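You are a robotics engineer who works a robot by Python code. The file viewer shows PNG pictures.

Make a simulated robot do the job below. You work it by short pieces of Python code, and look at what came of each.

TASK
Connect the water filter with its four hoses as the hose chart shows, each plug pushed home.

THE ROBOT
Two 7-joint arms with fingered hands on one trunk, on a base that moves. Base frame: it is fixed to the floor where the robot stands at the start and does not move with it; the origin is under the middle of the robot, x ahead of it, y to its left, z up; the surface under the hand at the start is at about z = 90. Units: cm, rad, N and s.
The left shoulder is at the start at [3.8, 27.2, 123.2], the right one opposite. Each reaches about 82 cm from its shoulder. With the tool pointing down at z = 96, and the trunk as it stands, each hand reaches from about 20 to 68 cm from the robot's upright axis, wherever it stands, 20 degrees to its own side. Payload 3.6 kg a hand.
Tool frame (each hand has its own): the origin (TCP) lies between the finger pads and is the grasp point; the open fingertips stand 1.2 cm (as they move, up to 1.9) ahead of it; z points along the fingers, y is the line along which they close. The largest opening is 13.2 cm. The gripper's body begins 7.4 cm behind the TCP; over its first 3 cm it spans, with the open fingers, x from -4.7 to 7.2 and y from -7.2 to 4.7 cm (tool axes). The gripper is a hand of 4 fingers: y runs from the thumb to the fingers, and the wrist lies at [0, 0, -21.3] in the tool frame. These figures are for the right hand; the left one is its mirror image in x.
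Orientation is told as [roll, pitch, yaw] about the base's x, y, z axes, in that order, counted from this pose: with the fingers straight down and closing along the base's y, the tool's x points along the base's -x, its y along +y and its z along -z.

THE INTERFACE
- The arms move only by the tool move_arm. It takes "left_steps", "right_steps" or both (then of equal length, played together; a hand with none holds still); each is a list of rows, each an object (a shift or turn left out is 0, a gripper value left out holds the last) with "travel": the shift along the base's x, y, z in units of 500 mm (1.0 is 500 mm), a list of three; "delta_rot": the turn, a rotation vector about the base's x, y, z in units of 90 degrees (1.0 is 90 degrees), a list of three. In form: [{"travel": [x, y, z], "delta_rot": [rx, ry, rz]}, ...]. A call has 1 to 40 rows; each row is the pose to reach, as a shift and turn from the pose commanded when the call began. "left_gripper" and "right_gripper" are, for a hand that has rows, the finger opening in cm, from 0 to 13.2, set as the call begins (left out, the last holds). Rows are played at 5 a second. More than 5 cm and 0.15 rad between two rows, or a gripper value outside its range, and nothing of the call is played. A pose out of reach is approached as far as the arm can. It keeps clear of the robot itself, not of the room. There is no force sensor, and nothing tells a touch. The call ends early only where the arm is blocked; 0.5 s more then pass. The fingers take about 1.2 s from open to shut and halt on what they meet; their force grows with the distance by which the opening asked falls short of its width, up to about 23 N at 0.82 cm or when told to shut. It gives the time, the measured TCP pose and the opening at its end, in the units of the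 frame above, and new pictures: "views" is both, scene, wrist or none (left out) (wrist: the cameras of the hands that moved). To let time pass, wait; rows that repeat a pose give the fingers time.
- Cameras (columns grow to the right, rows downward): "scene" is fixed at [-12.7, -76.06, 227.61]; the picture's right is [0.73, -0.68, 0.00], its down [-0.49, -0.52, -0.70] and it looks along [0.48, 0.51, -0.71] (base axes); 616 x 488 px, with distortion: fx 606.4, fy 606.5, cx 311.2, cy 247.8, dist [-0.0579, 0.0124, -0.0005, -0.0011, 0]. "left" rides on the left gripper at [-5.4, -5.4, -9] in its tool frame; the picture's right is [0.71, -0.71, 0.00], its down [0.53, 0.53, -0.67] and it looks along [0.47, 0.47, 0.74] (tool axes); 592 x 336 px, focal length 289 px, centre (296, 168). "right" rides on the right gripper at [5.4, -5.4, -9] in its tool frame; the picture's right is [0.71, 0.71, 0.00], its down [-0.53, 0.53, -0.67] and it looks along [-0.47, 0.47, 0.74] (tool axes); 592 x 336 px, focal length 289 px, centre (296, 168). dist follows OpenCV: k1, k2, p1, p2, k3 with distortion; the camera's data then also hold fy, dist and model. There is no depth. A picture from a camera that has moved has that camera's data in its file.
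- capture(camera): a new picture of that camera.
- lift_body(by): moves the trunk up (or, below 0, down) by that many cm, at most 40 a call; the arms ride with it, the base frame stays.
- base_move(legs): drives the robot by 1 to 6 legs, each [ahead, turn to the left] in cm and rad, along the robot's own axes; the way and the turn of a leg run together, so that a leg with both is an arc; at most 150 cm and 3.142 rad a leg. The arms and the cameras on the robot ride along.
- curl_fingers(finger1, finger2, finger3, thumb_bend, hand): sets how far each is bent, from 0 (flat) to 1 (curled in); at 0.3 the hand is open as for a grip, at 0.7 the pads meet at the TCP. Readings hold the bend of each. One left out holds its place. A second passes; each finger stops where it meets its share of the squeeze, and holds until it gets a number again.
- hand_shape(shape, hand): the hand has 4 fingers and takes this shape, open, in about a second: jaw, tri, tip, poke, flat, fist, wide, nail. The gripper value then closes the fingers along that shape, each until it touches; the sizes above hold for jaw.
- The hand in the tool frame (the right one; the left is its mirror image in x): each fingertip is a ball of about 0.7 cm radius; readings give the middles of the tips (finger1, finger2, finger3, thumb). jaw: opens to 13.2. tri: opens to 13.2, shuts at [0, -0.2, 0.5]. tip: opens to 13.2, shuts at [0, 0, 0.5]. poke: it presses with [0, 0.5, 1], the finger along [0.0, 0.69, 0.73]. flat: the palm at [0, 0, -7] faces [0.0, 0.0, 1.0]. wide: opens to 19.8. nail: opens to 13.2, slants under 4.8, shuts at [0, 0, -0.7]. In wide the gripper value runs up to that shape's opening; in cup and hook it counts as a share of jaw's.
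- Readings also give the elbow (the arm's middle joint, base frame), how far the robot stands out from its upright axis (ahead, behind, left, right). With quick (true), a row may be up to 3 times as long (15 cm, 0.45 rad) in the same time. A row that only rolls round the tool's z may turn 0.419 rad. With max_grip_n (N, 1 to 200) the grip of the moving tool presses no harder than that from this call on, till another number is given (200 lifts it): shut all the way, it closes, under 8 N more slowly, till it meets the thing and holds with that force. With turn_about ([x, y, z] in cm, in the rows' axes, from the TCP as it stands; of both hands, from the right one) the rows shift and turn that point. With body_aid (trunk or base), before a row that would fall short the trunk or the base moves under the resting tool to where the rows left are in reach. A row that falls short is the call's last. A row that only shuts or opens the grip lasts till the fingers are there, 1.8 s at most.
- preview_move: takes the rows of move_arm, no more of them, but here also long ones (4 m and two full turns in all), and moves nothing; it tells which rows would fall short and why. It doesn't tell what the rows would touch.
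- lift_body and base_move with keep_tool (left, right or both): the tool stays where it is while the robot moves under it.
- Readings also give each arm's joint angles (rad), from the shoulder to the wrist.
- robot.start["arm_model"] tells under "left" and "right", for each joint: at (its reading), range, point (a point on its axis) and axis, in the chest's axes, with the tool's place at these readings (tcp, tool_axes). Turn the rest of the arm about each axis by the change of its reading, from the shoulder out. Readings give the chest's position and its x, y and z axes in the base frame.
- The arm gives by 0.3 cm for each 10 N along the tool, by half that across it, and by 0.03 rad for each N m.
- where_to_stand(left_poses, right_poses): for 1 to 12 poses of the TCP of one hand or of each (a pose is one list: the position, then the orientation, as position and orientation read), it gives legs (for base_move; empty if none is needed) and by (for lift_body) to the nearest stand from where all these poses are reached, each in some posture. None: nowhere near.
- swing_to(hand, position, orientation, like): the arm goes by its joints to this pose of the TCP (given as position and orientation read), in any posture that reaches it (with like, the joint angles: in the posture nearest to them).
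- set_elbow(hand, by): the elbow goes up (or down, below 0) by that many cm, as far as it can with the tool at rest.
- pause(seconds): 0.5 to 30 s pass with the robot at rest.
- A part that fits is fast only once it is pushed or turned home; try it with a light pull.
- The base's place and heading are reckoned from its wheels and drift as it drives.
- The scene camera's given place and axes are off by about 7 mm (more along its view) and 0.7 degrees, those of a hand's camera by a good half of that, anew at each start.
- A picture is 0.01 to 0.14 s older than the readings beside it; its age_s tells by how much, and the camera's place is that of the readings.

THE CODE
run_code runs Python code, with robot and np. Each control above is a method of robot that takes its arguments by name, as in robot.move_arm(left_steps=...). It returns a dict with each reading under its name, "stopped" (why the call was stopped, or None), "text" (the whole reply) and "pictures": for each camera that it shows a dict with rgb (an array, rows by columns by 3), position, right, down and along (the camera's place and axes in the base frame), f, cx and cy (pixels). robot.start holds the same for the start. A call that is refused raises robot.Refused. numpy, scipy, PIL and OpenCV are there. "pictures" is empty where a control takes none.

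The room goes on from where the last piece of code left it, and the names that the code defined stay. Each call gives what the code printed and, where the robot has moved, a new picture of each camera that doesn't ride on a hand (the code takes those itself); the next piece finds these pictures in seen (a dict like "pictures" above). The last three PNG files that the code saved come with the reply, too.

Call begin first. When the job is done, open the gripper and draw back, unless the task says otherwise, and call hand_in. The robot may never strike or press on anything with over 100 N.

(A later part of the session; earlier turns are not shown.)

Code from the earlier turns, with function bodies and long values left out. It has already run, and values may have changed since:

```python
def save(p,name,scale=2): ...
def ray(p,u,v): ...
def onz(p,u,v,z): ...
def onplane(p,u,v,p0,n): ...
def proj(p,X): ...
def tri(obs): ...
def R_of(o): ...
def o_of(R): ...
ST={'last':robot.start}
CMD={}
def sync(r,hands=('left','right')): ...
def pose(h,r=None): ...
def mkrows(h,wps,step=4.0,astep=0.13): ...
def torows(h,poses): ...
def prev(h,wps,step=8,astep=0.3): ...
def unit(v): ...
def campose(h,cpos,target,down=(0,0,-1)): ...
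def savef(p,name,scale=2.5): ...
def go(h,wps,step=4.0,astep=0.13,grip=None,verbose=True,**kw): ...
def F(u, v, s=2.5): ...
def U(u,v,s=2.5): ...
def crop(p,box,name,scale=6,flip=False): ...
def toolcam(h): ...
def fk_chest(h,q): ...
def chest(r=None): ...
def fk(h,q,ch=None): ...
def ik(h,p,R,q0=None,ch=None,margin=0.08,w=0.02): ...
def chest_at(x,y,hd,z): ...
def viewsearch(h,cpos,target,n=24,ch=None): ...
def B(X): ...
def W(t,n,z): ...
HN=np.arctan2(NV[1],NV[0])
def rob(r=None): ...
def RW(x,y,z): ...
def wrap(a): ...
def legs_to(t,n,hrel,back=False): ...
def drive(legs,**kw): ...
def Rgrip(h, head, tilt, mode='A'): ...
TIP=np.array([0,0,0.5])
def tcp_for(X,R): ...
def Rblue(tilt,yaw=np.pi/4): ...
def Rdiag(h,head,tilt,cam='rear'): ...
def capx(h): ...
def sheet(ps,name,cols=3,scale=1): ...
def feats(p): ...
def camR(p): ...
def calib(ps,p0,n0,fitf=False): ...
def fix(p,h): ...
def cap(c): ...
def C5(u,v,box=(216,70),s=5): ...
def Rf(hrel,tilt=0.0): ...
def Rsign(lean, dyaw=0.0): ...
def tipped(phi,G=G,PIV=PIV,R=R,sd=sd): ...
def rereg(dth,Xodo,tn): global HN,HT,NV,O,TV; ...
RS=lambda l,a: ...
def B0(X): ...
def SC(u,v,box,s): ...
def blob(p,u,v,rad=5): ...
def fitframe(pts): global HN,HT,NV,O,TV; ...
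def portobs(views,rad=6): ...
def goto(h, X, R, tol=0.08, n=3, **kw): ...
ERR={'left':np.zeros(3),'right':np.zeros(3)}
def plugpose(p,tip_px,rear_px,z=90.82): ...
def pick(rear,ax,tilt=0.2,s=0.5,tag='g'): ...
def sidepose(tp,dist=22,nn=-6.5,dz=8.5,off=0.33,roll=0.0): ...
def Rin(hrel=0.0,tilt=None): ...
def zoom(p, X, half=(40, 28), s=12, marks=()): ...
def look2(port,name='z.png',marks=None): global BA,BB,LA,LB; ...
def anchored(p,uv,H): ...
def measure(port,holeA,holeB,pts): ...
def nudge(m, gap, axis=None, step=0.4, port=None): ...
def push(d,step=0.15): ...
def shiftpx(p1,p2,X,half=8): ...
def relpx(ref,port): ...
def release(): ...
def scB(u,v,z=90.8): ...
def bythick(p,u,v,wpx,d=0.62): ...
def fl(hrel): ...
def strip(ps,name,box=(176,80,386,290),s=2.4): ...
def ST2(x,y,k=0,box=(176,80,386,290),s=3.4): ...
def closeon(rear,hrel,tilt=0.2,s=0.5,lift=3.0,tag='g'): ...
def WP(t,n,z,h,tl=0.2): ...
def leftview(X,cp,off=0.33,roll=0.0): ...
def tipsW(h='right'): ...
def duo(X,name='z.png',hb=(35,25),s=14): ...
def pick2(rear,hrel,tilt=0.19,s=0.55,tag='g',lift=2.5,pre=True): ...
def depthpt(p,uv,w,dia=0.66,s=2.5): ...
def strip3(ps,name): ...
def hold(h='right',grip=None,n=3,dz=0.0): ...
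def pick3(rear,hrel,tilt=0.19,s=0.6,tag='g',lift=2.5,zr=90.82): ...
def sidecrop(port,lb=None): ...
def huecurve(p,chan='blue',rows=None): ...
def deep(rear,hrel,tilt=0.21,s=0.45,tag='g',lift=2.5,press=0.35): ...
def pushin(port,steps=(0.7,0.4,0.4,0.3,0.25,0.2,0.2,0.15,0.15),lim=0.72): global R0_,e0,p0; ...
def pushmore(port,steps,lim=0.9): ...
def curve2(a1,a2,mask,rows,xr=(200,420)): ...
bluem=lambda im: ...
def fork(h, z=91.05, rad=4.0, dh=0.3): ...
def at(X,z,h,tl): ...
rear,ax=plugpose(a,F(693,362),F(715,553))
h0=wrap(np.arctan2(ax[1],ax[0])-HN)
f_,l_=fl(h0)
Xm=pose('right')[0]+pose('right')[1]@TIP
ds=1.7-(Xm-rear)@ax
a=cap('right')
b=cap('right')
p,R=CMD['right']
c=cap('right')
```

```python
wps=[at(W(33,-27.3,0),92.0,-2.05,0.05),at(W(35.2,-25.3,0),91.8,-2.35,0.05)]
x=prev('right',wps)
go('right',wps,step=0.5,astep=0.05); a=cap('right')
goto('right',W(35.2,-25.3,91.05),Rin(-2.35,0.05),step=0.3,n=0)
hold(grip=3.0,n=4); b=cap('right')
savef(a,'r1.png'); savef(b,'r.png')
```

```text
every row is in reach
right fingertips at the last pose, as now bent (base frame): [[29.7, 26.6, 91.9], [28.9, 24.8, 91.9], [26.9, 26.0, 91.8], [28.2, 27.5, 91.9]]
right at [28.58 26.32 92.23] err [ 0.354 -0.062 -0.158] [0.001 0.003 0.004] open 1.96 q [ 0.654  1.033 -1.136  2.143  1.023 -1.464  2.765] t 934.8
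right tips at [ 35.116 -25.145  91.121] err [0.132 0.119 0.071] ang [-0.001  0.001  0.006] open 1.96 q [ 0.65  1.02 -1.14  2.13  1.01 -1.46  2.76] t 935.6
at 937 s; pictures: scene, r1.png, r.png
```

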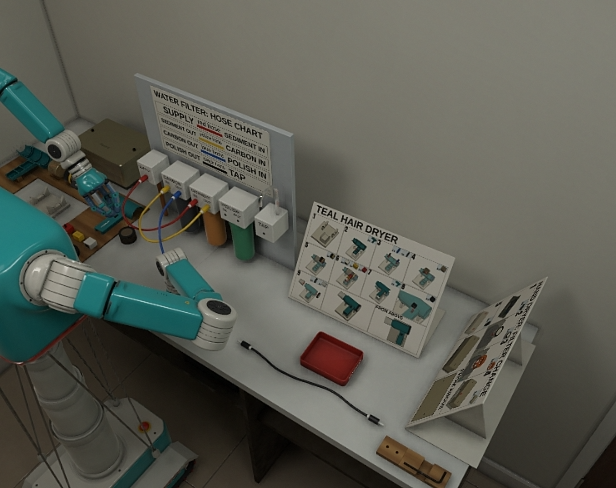

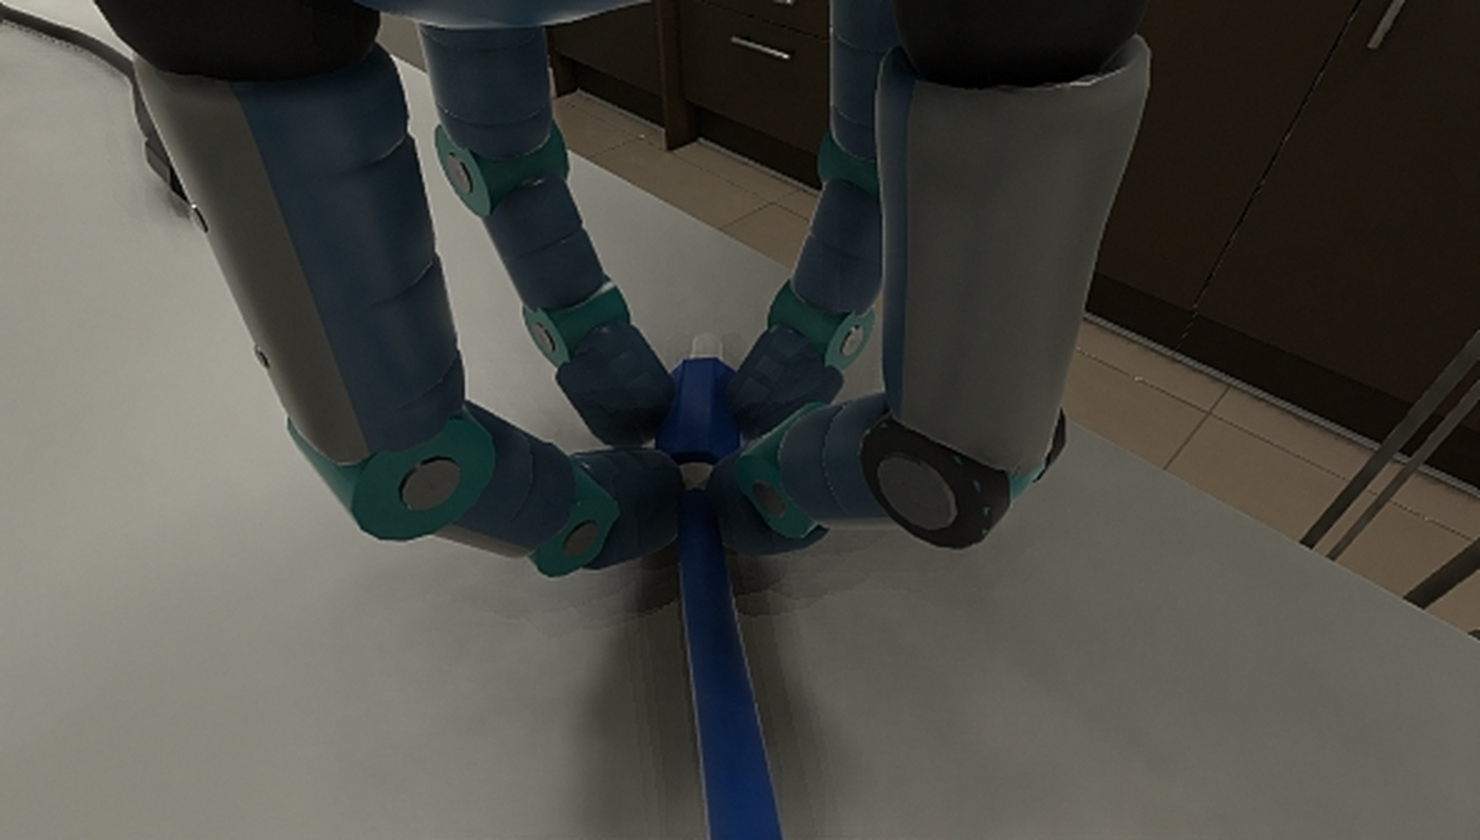

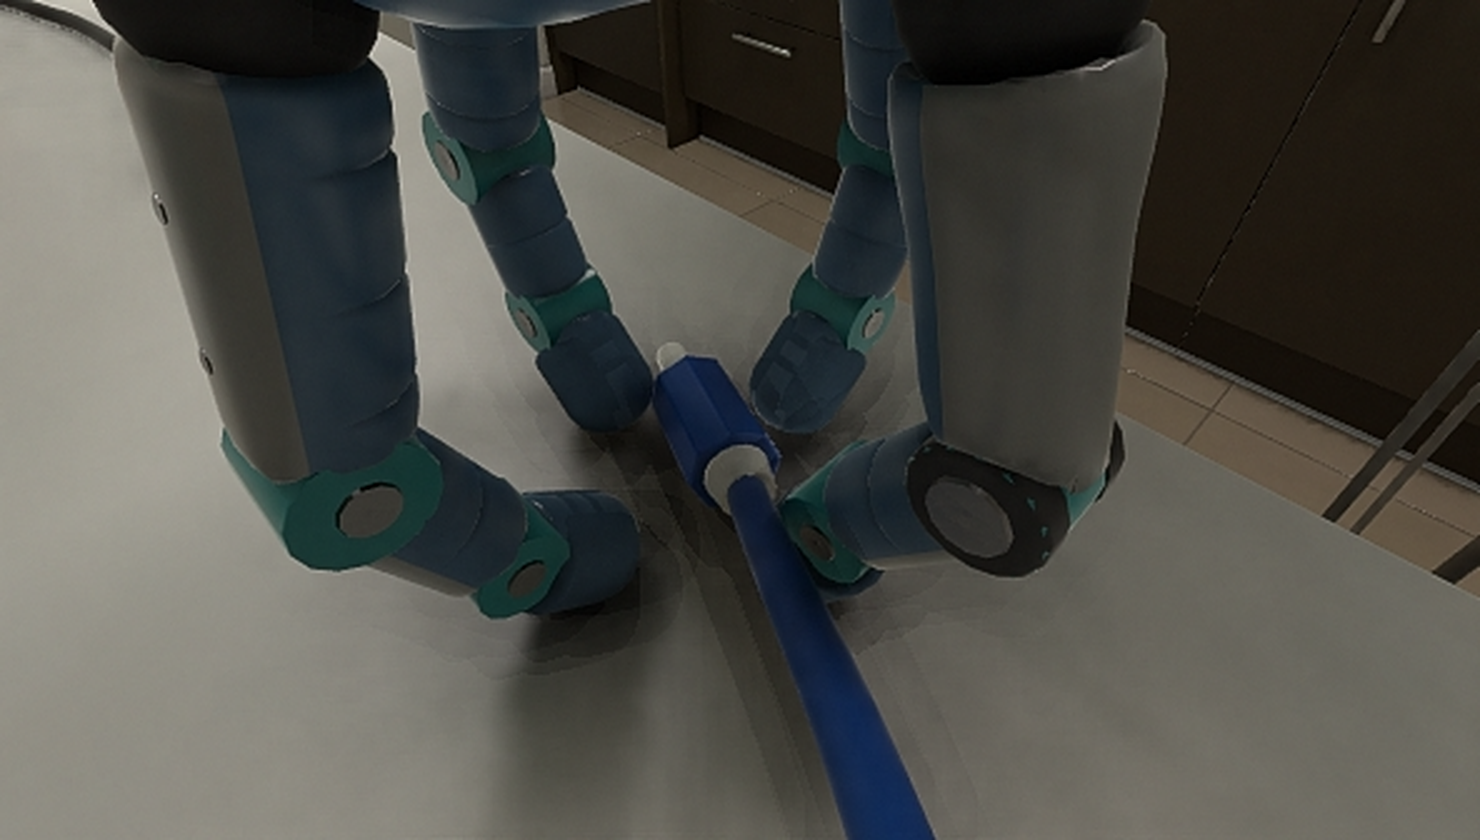

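```python
rear,ax=plugpose(b,F(668,356),F(746,492),z=90.9); h0=wrap(np.arctan2(ax[1],ax[0])-HN)
Xm=pose('right')[0]+pose('right')[1]@TIP; print('s',(Xm-rear)@ax)
hrel=-2.2; f_,l_=fl(hrel); X=rear+f_*0.45
goto('right',[X[0],X[1],91.35],Rin(hrel,0.21),step=0.2,astep=0.05,n=1)
a=cap('right'); savef(a,'r.png'); print(tipsW())
```

```text
plug rear [ 34.154 -25.322  90.9  ] len 3.67 hrel -1.932
s 0.8379560753649624
right tips at [ 34.576 -25.658  91.401] err [-0.057 -0.073  0.051] ang [-0.002 -0.002 -0.   ] open 2.97 q [ 0.74  0.92 -1.21  2.07  1.06 -1.62  2.68] t 939.2
[[ 34.248 -23.494  91.095]
 [ 36.747 -25.316  91.584]
 [ 34.909 -27.8    91.715]
 [ 32.406 -26.062  90.95 ]]
at 939 s; pictures: scene, r.png
```

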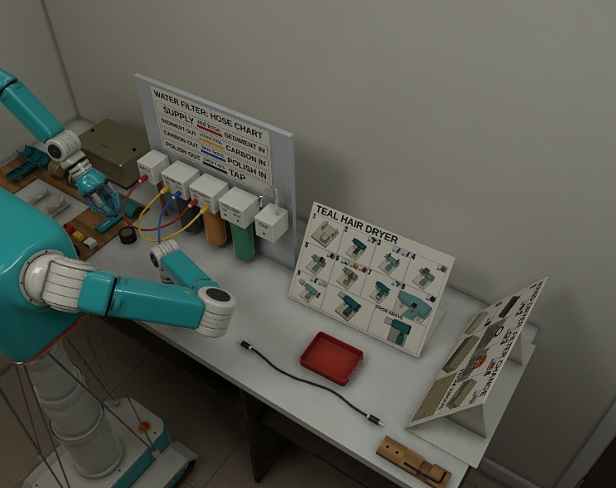

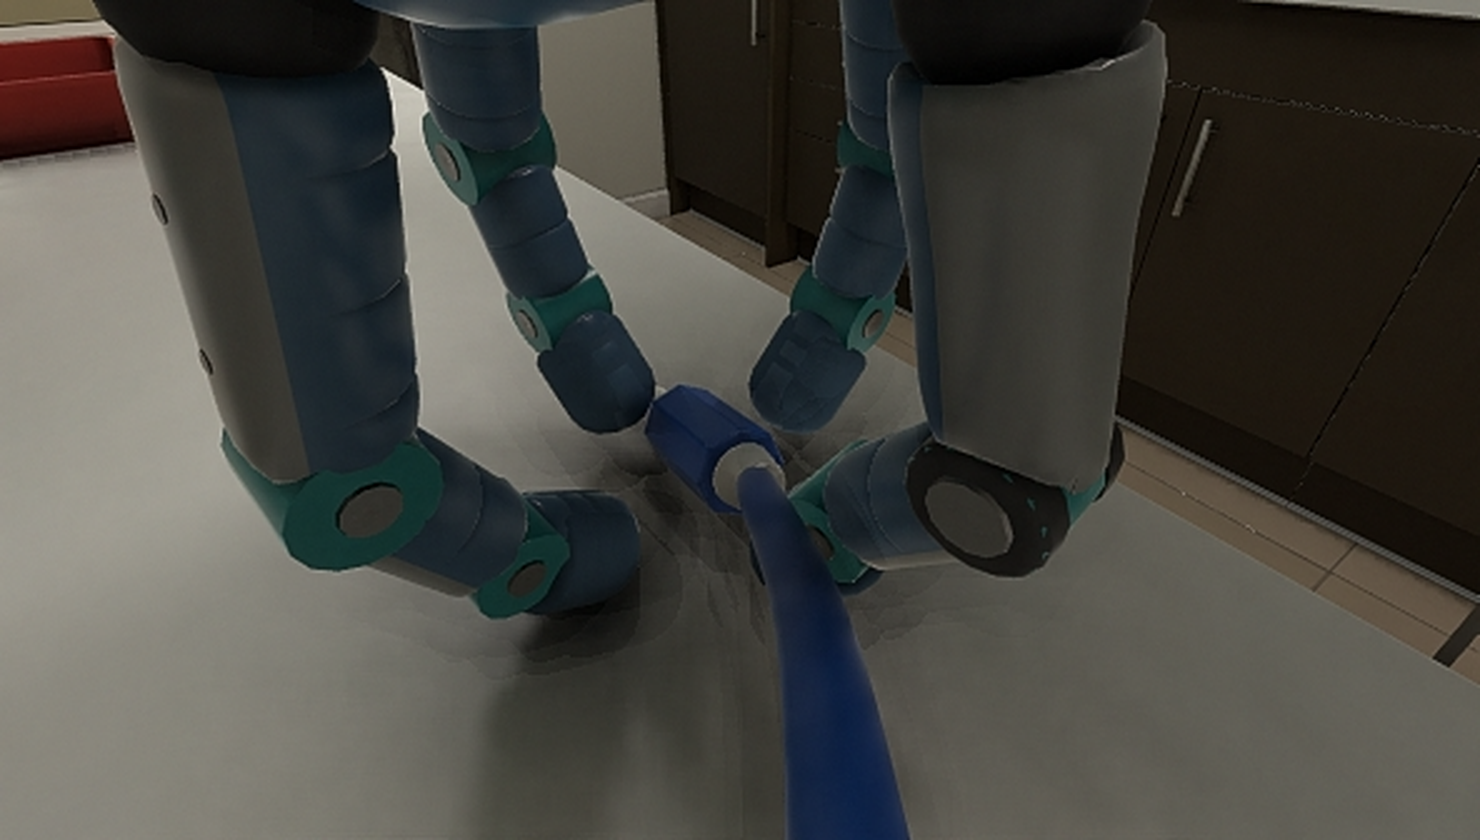

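```python
ims=[]
for t_,n_ in ((33.3,-27.0),(32.0,-28.1),(30.9,-29.0)):
    go('right',[at(W(t_,n_,0),91.35,-2.25,0.15)],step=0.3,astep=0.05,verbose=False); a=cap('right'); ims.append(a)
print(ST['last']['right_joint angles'])
strip3(ims,'g.png'); savef(a,'r.png')
```

```text
[0.707, 0.873, -1.234, 2.183, 1.0, -1.634, 2.857]
at 944 s; pictures: scene, g.png, r.png
```

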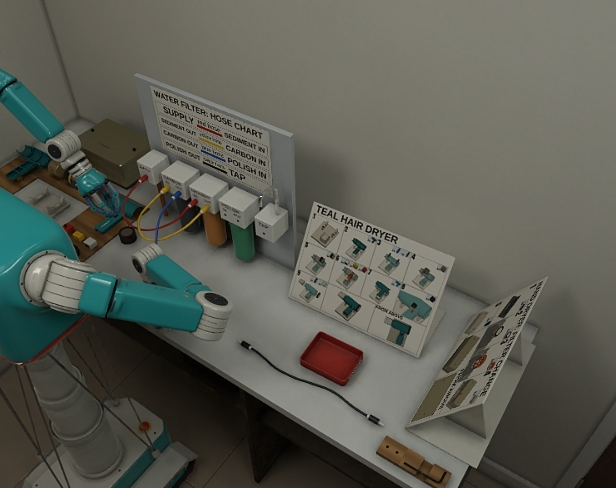

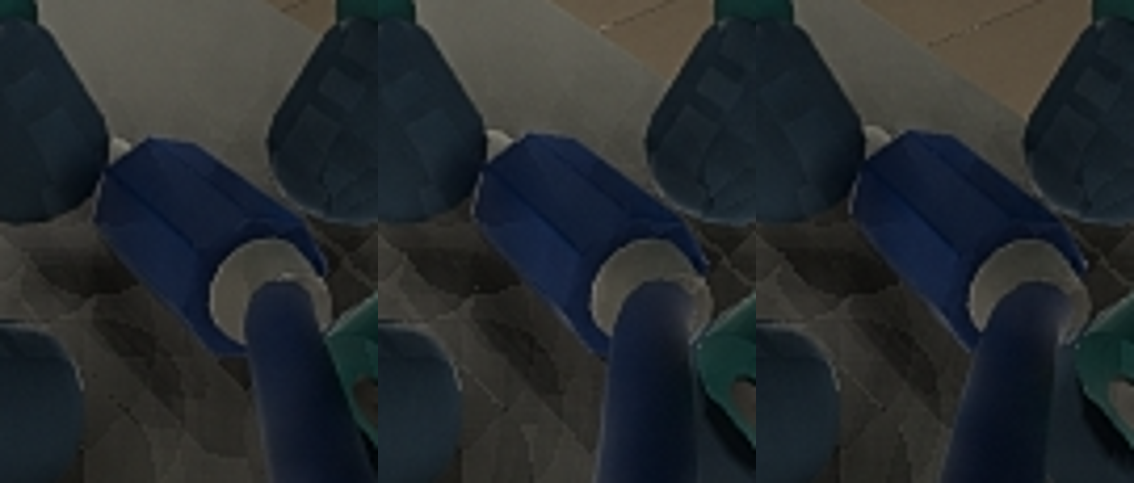

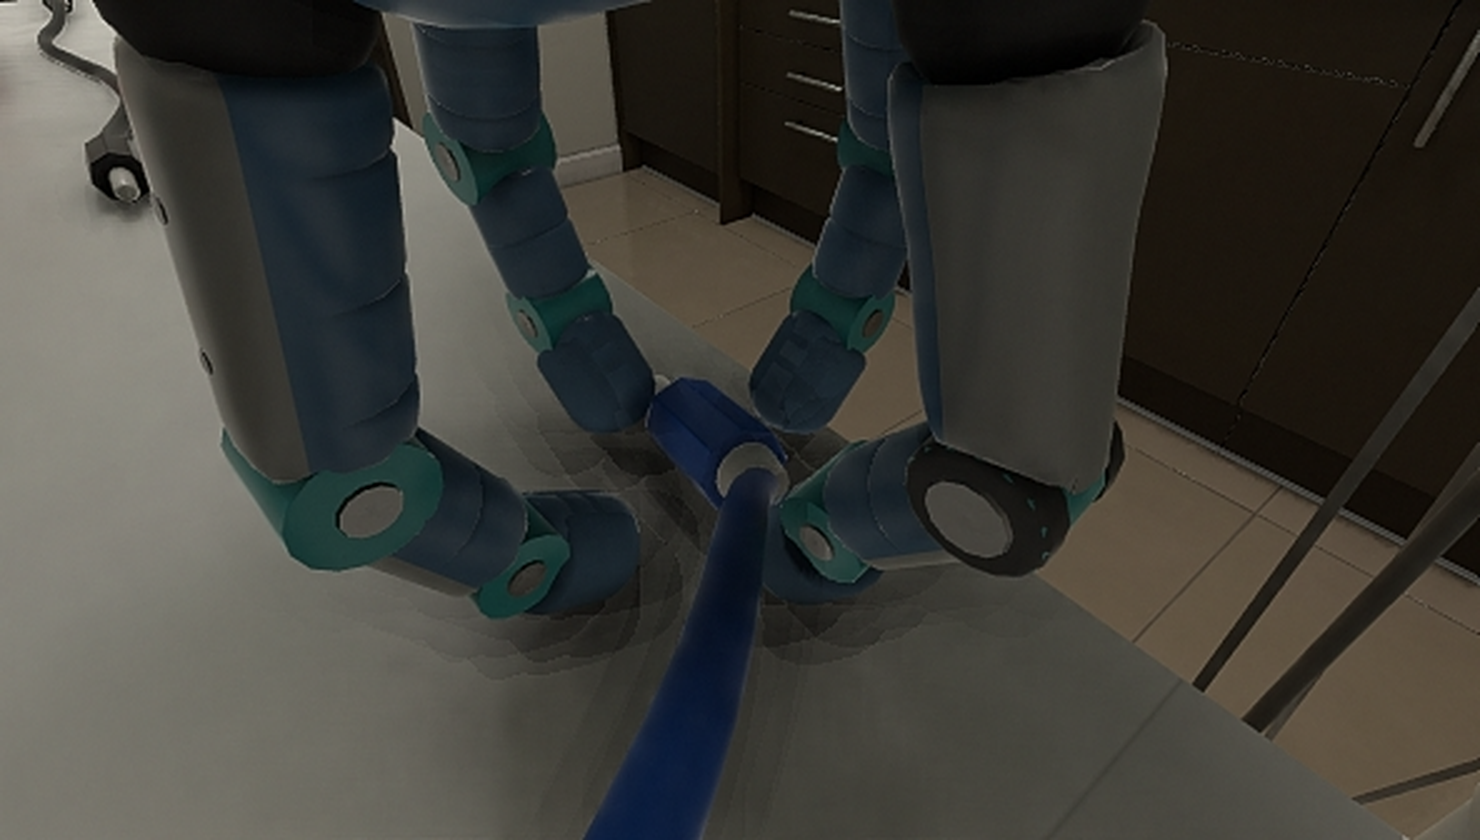

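```python
hold(grip=5.5,n=6,dz=0.4)
r=robot.pause(seconds=1.0); ST['last']=r
a=cap('right'); savef(a,'r.png')
b=cap('left'); savef(b,'l.png')
```

```text
at 946 s; pictures: scene, r.png, l.png
```

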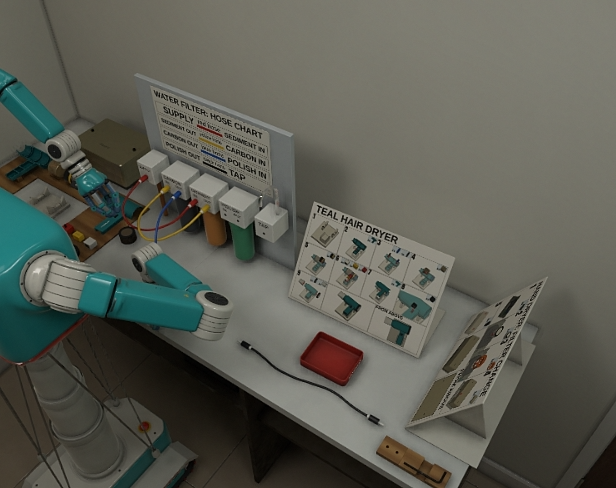

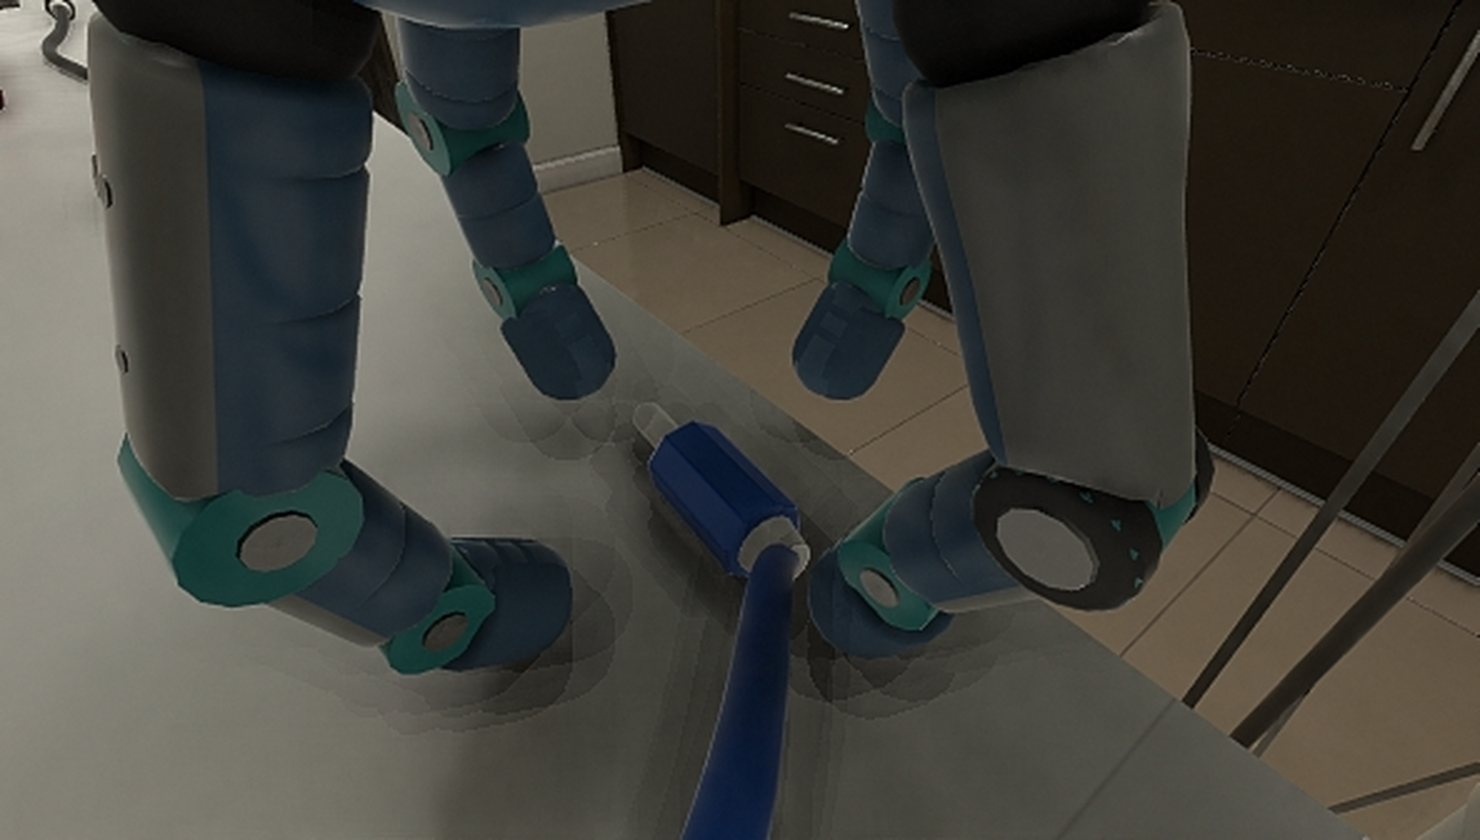

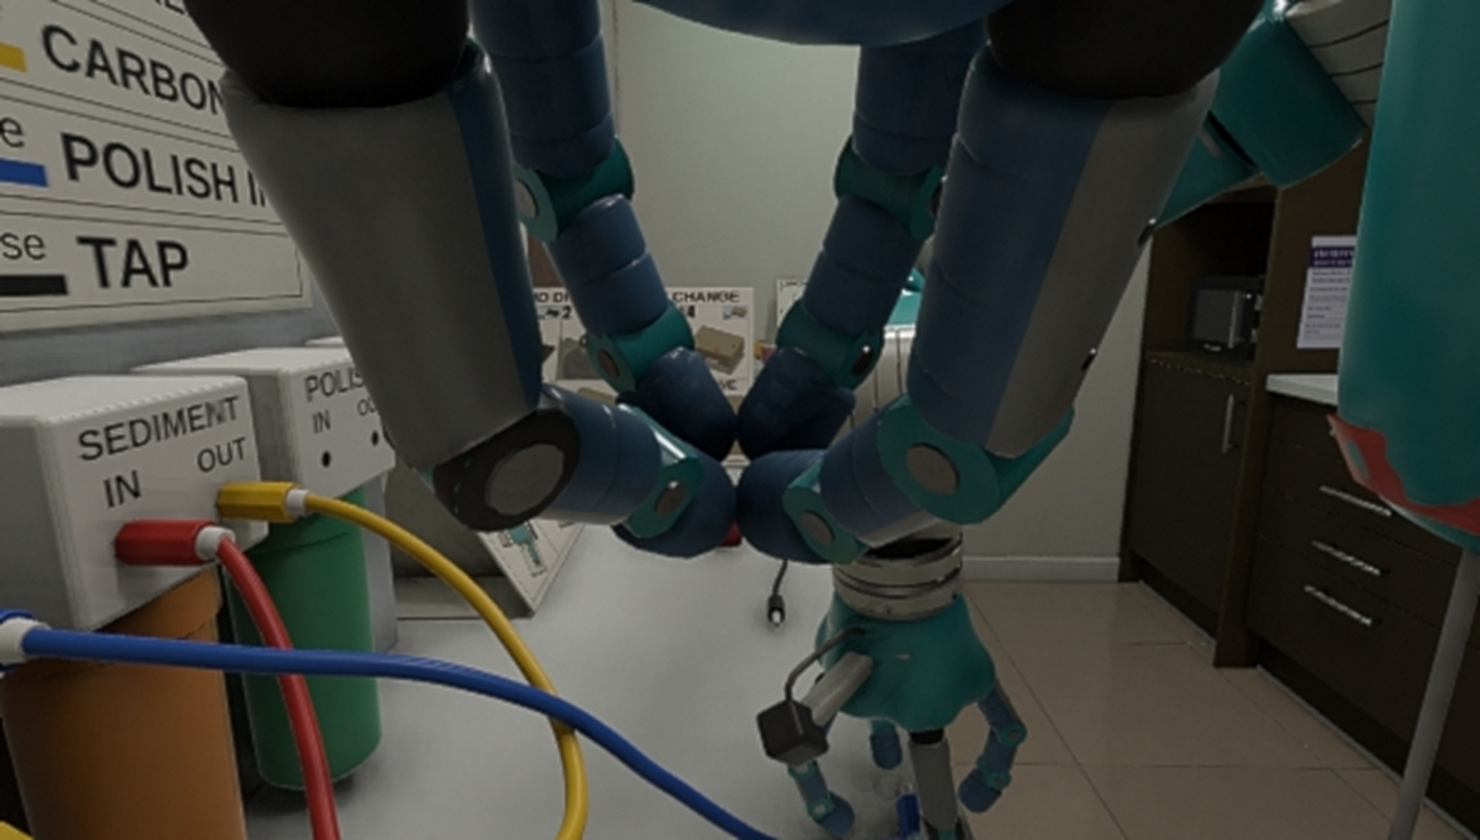

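```python
rear,ax=plugpose(a,F(648,416),F(785,563)); h0=wrap(np.arctan2(ax[1],ax[0])-HN); f_,l_=fl(h0)
go('right',[at(rear+f_*1.9,91.6,-2.0,0.1)],step=0.4,astep=0.06,verbose=False)
go('right',[at(rear+f_*1.9,91.3,h0-0.15,0.05)],step=0.3,astep=0.06,grip=3.8,verbose=False)
a=cap('right'); savef(a,'r.png')
```

```text
plug rear [ 28.904 -29.117  90.82 ] len 4.43 hrel -1.644
at 949 s; pictures: scene, r.png
```

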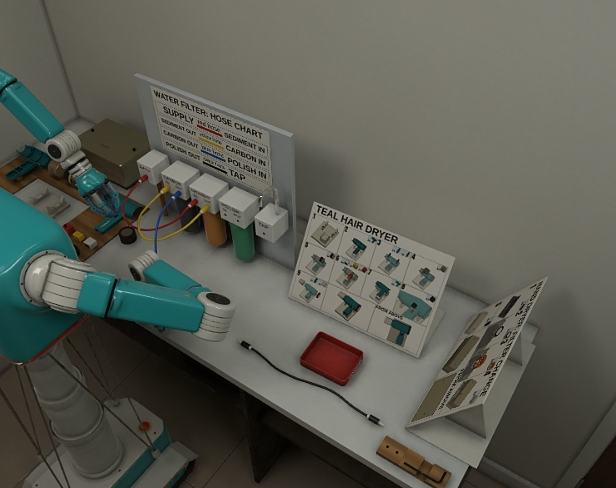

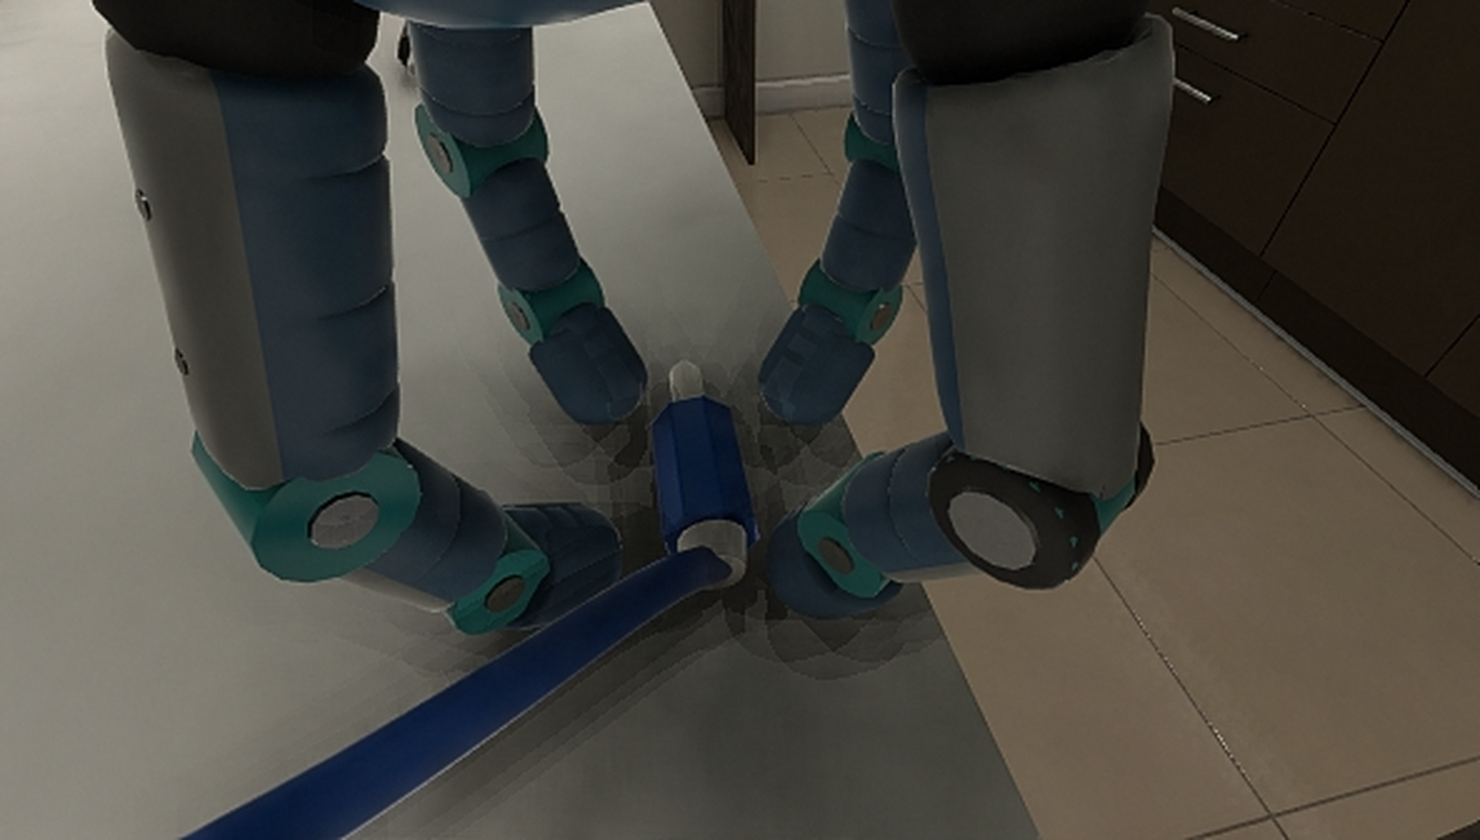

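```python
rear,ax=plugpose(a,F(684,372),F(716,566))
hold(dz=-0.2); hold(grip=0,n=6); print(ST['last']['right_fingertips'],tipsW()[:,2]); b=cap('right')
wps=[]
for h in (-1.95,-2.15,-2.33):
    f_,l_=fl(h); wps.append(at(rear+f_*1.25,91.5,h,0.05))
x=prev('right',wps)
go('right',wps,step=0.3,astep=0.05); c=cap('right')
go('right',[at(rear+f_*1.25,91.08,-2.33,0.05)],step=0.2,verbose=False)
hold(grip=3.2,n=5); a=cap('right')
strip3([b,c,a],'g.png'); savef(a,'r.png')
```

```text
plug rear [ 28.968 -29.298  90.82 ] len 4.56 hrel -1.63
[[1.43, 0.02, 0.51], [0.03, 1.9, 0.57], [-0.95, 0.01, 0.42], [0.0, -1.68, 0.49]] [90.918 90.972 91.079 90.917]
every row is in reach
right fingertips at the last pose, as now bent (base frame): [[23.7, 30.6, 91.4], [22.9, 28.4, 91.6], [21.4, 30.0, 91.6], [21.9, 31.9, 91.4]]
right at [22.48 30.25 92.06] err [ 0.368 -0.045 -0.067] [0.    0.005 0.001] open 2.07 q [ 0.627  0.895 -1.194  2.272  0.909 -1.592  2.957] t 954.0
at 957 s; pictures: scene, g.png, r.png
```

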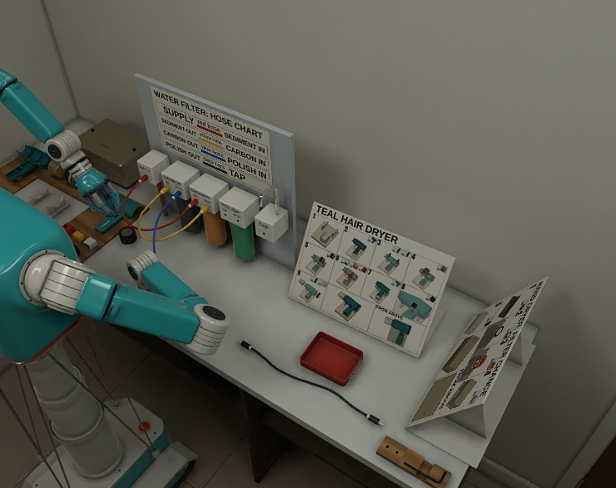

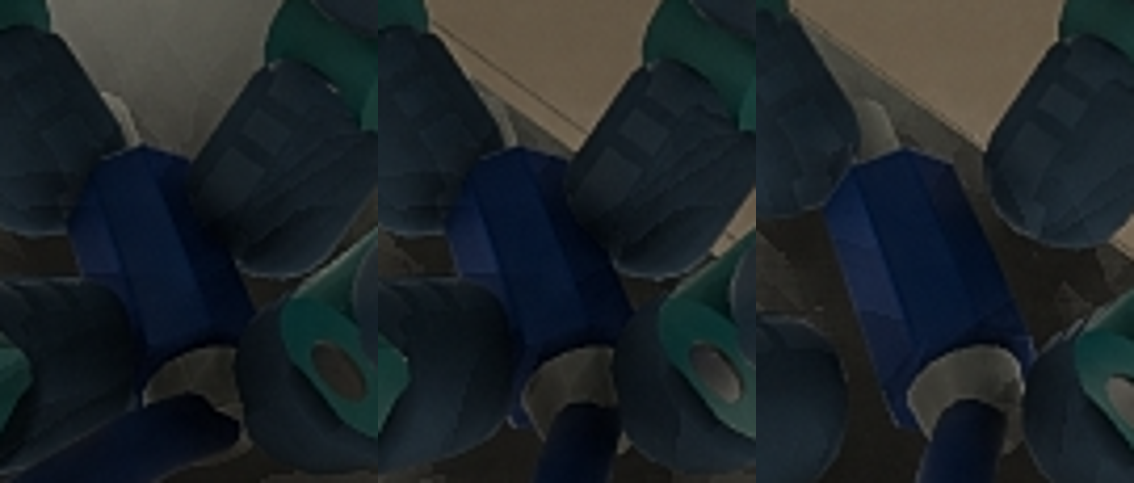

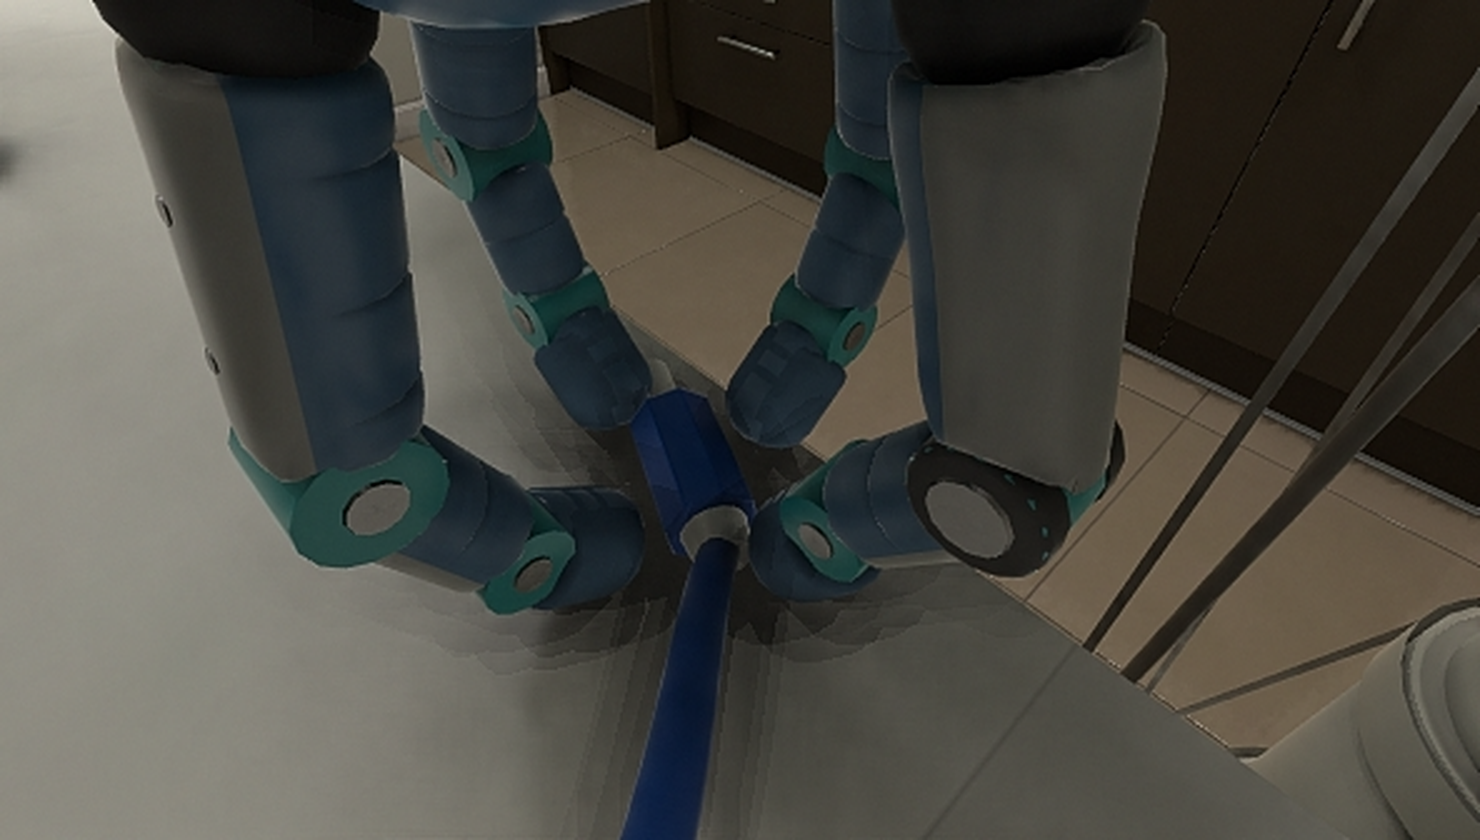

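```python
print(ST['last']['right_fingertips'])
rear,ax=plugpose(a,F(657,371),F(718,554)); h0=wrap(np.arctan2(ax[1],ax[0])-HN)
hrel=-2.17; f_,l_=fl(hrel); X=rear+f_*0.6+l_*0.1
go('right',[at(X,91.6,hrel,0.2)],step=0.2,astep=0.04,grip=3.2,verbose=False)
goto('right',[X[0],X[1],91.4],Rin(hrel,0.2),step=0.2,astep=0.05,n=1)
a=cap('right'); savef(a,'r.png'); print(tipsW())
```

```text
[[2.01, 0.01, 0.42], [0.03, 2.33, 0.52], [-1.6, 0.03, 0.44], [-0.02, -2.22, 0.5]]
plug rear [ 28.541 -29.23   90.82 ] len 4.37 hrel -2.036
right tips at [ 29.169 -29.464  91.42 ] err [ 0.038 -0.071  0.02 ] ang [ 0.003 -0.001 -0.004] open 3.23 q [ 0.7   0.77 -1.22  2.15  0.98 -1.74  2.82] t 960.0
[[ 28.758 -27.275  91.104]
 [ 31.449 -29.069  91.77 ]
 [ 29.518 -31.629  91.774]
 [ 26.877 -29.861  91.15 ]]
at 960 s; pictures: scene, r.png
```

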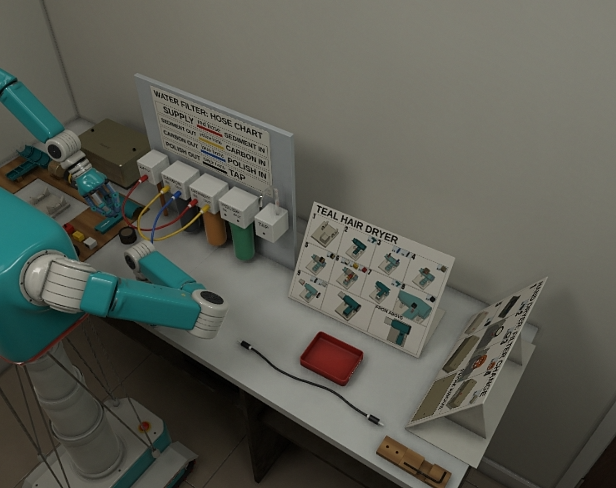

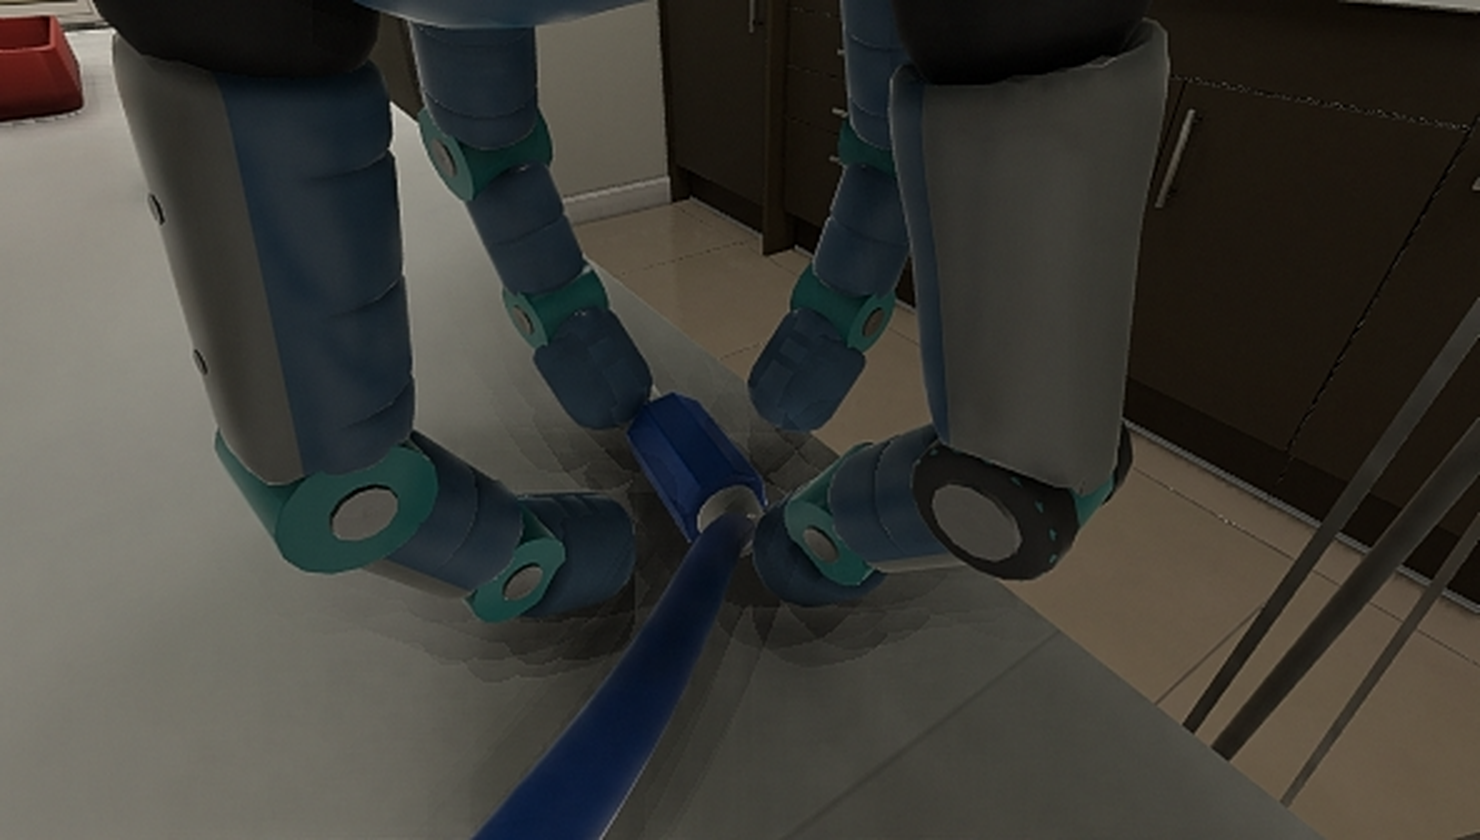

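```python
rear,ax=plugpose(a,F(642,388),F(735,528))
Xm=pose('right')[0]+pose('right')[1]@TIP; f_,l_=fl(hrel); s_=(Xm-rear)@f_; print('s',s_,'lat',(rear-Xm)@l_)
p,R=CMD['right']; go('right',[(p-f_*(s_-0.65)-[0,0,0.2],R)],step=0.2,verbose=False); print(tipsW()[:,2])
hold(dz=-0.35,n=2); print(tipsW()[:,2]); a=cap('right')
hold(grip=0,dz=-0.1,n=6); print(ST['last']['right_fingertips'],tipsW()[:,2]); b=cap('right')
p,R=CMD['right']; r=go('right',[(p+[0,0,2.0],R)],step=0.5); print(r['right_fingertips']); c=cap('right')
strip3([a,b,c],'g.png')
```

```text
plug rear [ 27.77  -29.194  90.82 ] len 4.3 hrel -1.727
s 1.307249912557427 lat -0.565822419857848
[90.748 91.293 91.409 90.727]
[90.71  91.334 91.367 90.698]
[[0.88, -0.03, 0.44], [0.02, 1.85, 0.36], [-1.47, 0.04, 0.56], [0.05, -1.9, 0.42]] [91.042 91.502 91.26  90.917]
right at [23.25 31.92 93.01] err [ 0.279  0.031 -0.277] [ 0.003  0.001 -0.   ] open 2.38 q [ 0.723  0.757 -1.199  2.159  1.018 -1.77   2.834] t 965.1
[[0.88, -0.03, 0.44], [0.0, 1.9, 0.36], [-1.47, 0.04, 0.56], [0.05, -1.9, 0.42]]
at 965 s; pictures: scene, g.png
```

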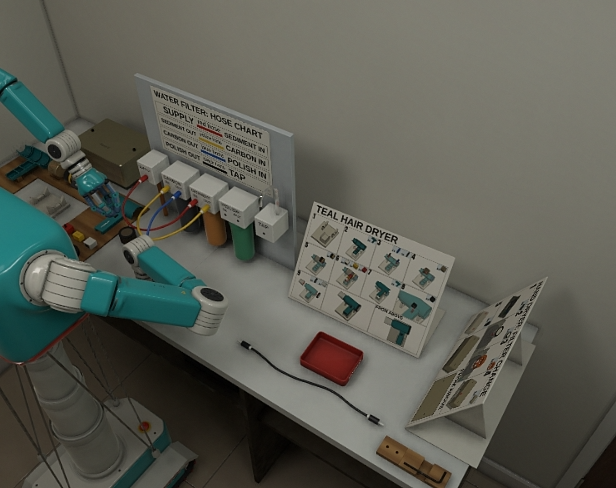

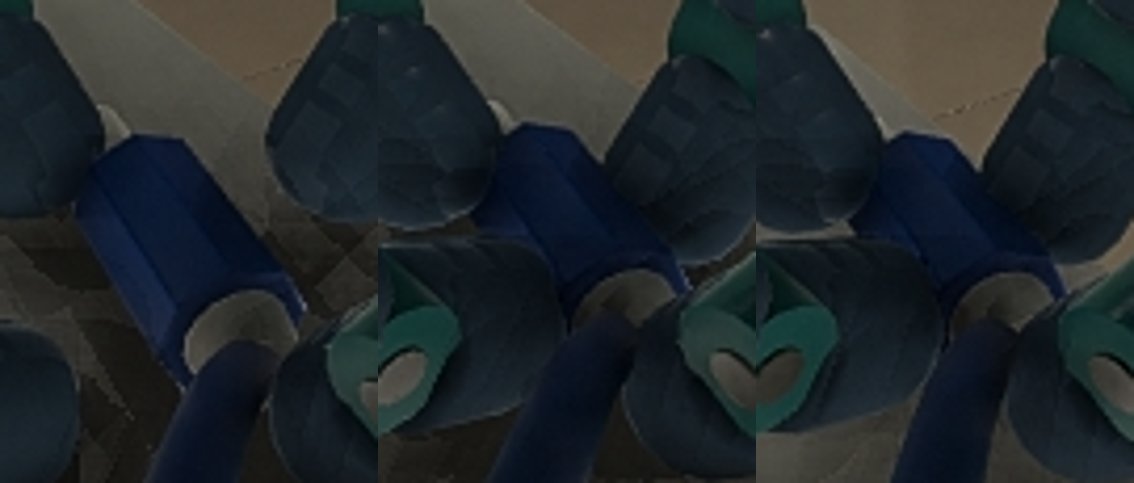

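```python
wps=[at(W(33,-25.5,0),92.6,-2.15,0.15),at(W(38.8,-18.8,0),92.4,-2.15,0.12)]
x=prev('right',wps)
go('right',wps,step=0.7,astep=0.05); print(ST['last']['right_fingertips'])
a=cap('right'); savef(a,'r.png'); b=cap('left'); savef(b,'l.png')
```

```text
every row is in reach
right fingertips at the last pose, as now bent (base frame): [[36.5, 24.6, 92.3], [36.5, 22.5, 92.6], [34.3, 23.6, 92.3], [34.8, 25.9, 92.3]]
right at [35.69 24.38 92.88] err [ 0.306  0.078 -0.064] [ 0.001  0.004 -0.001] open 2.38 q [ 0.724  1.    -1.065  1.899  1.119 -1.527  2.358] t 969.8
[[0.88, -0.03, 0.44], [0.0, 1.9, 0.36], [-1.47, 0.04, 0.56], [0.05, -1.9, 0.42]]
at 970 s; pictures: scene, r.png, l.png
```

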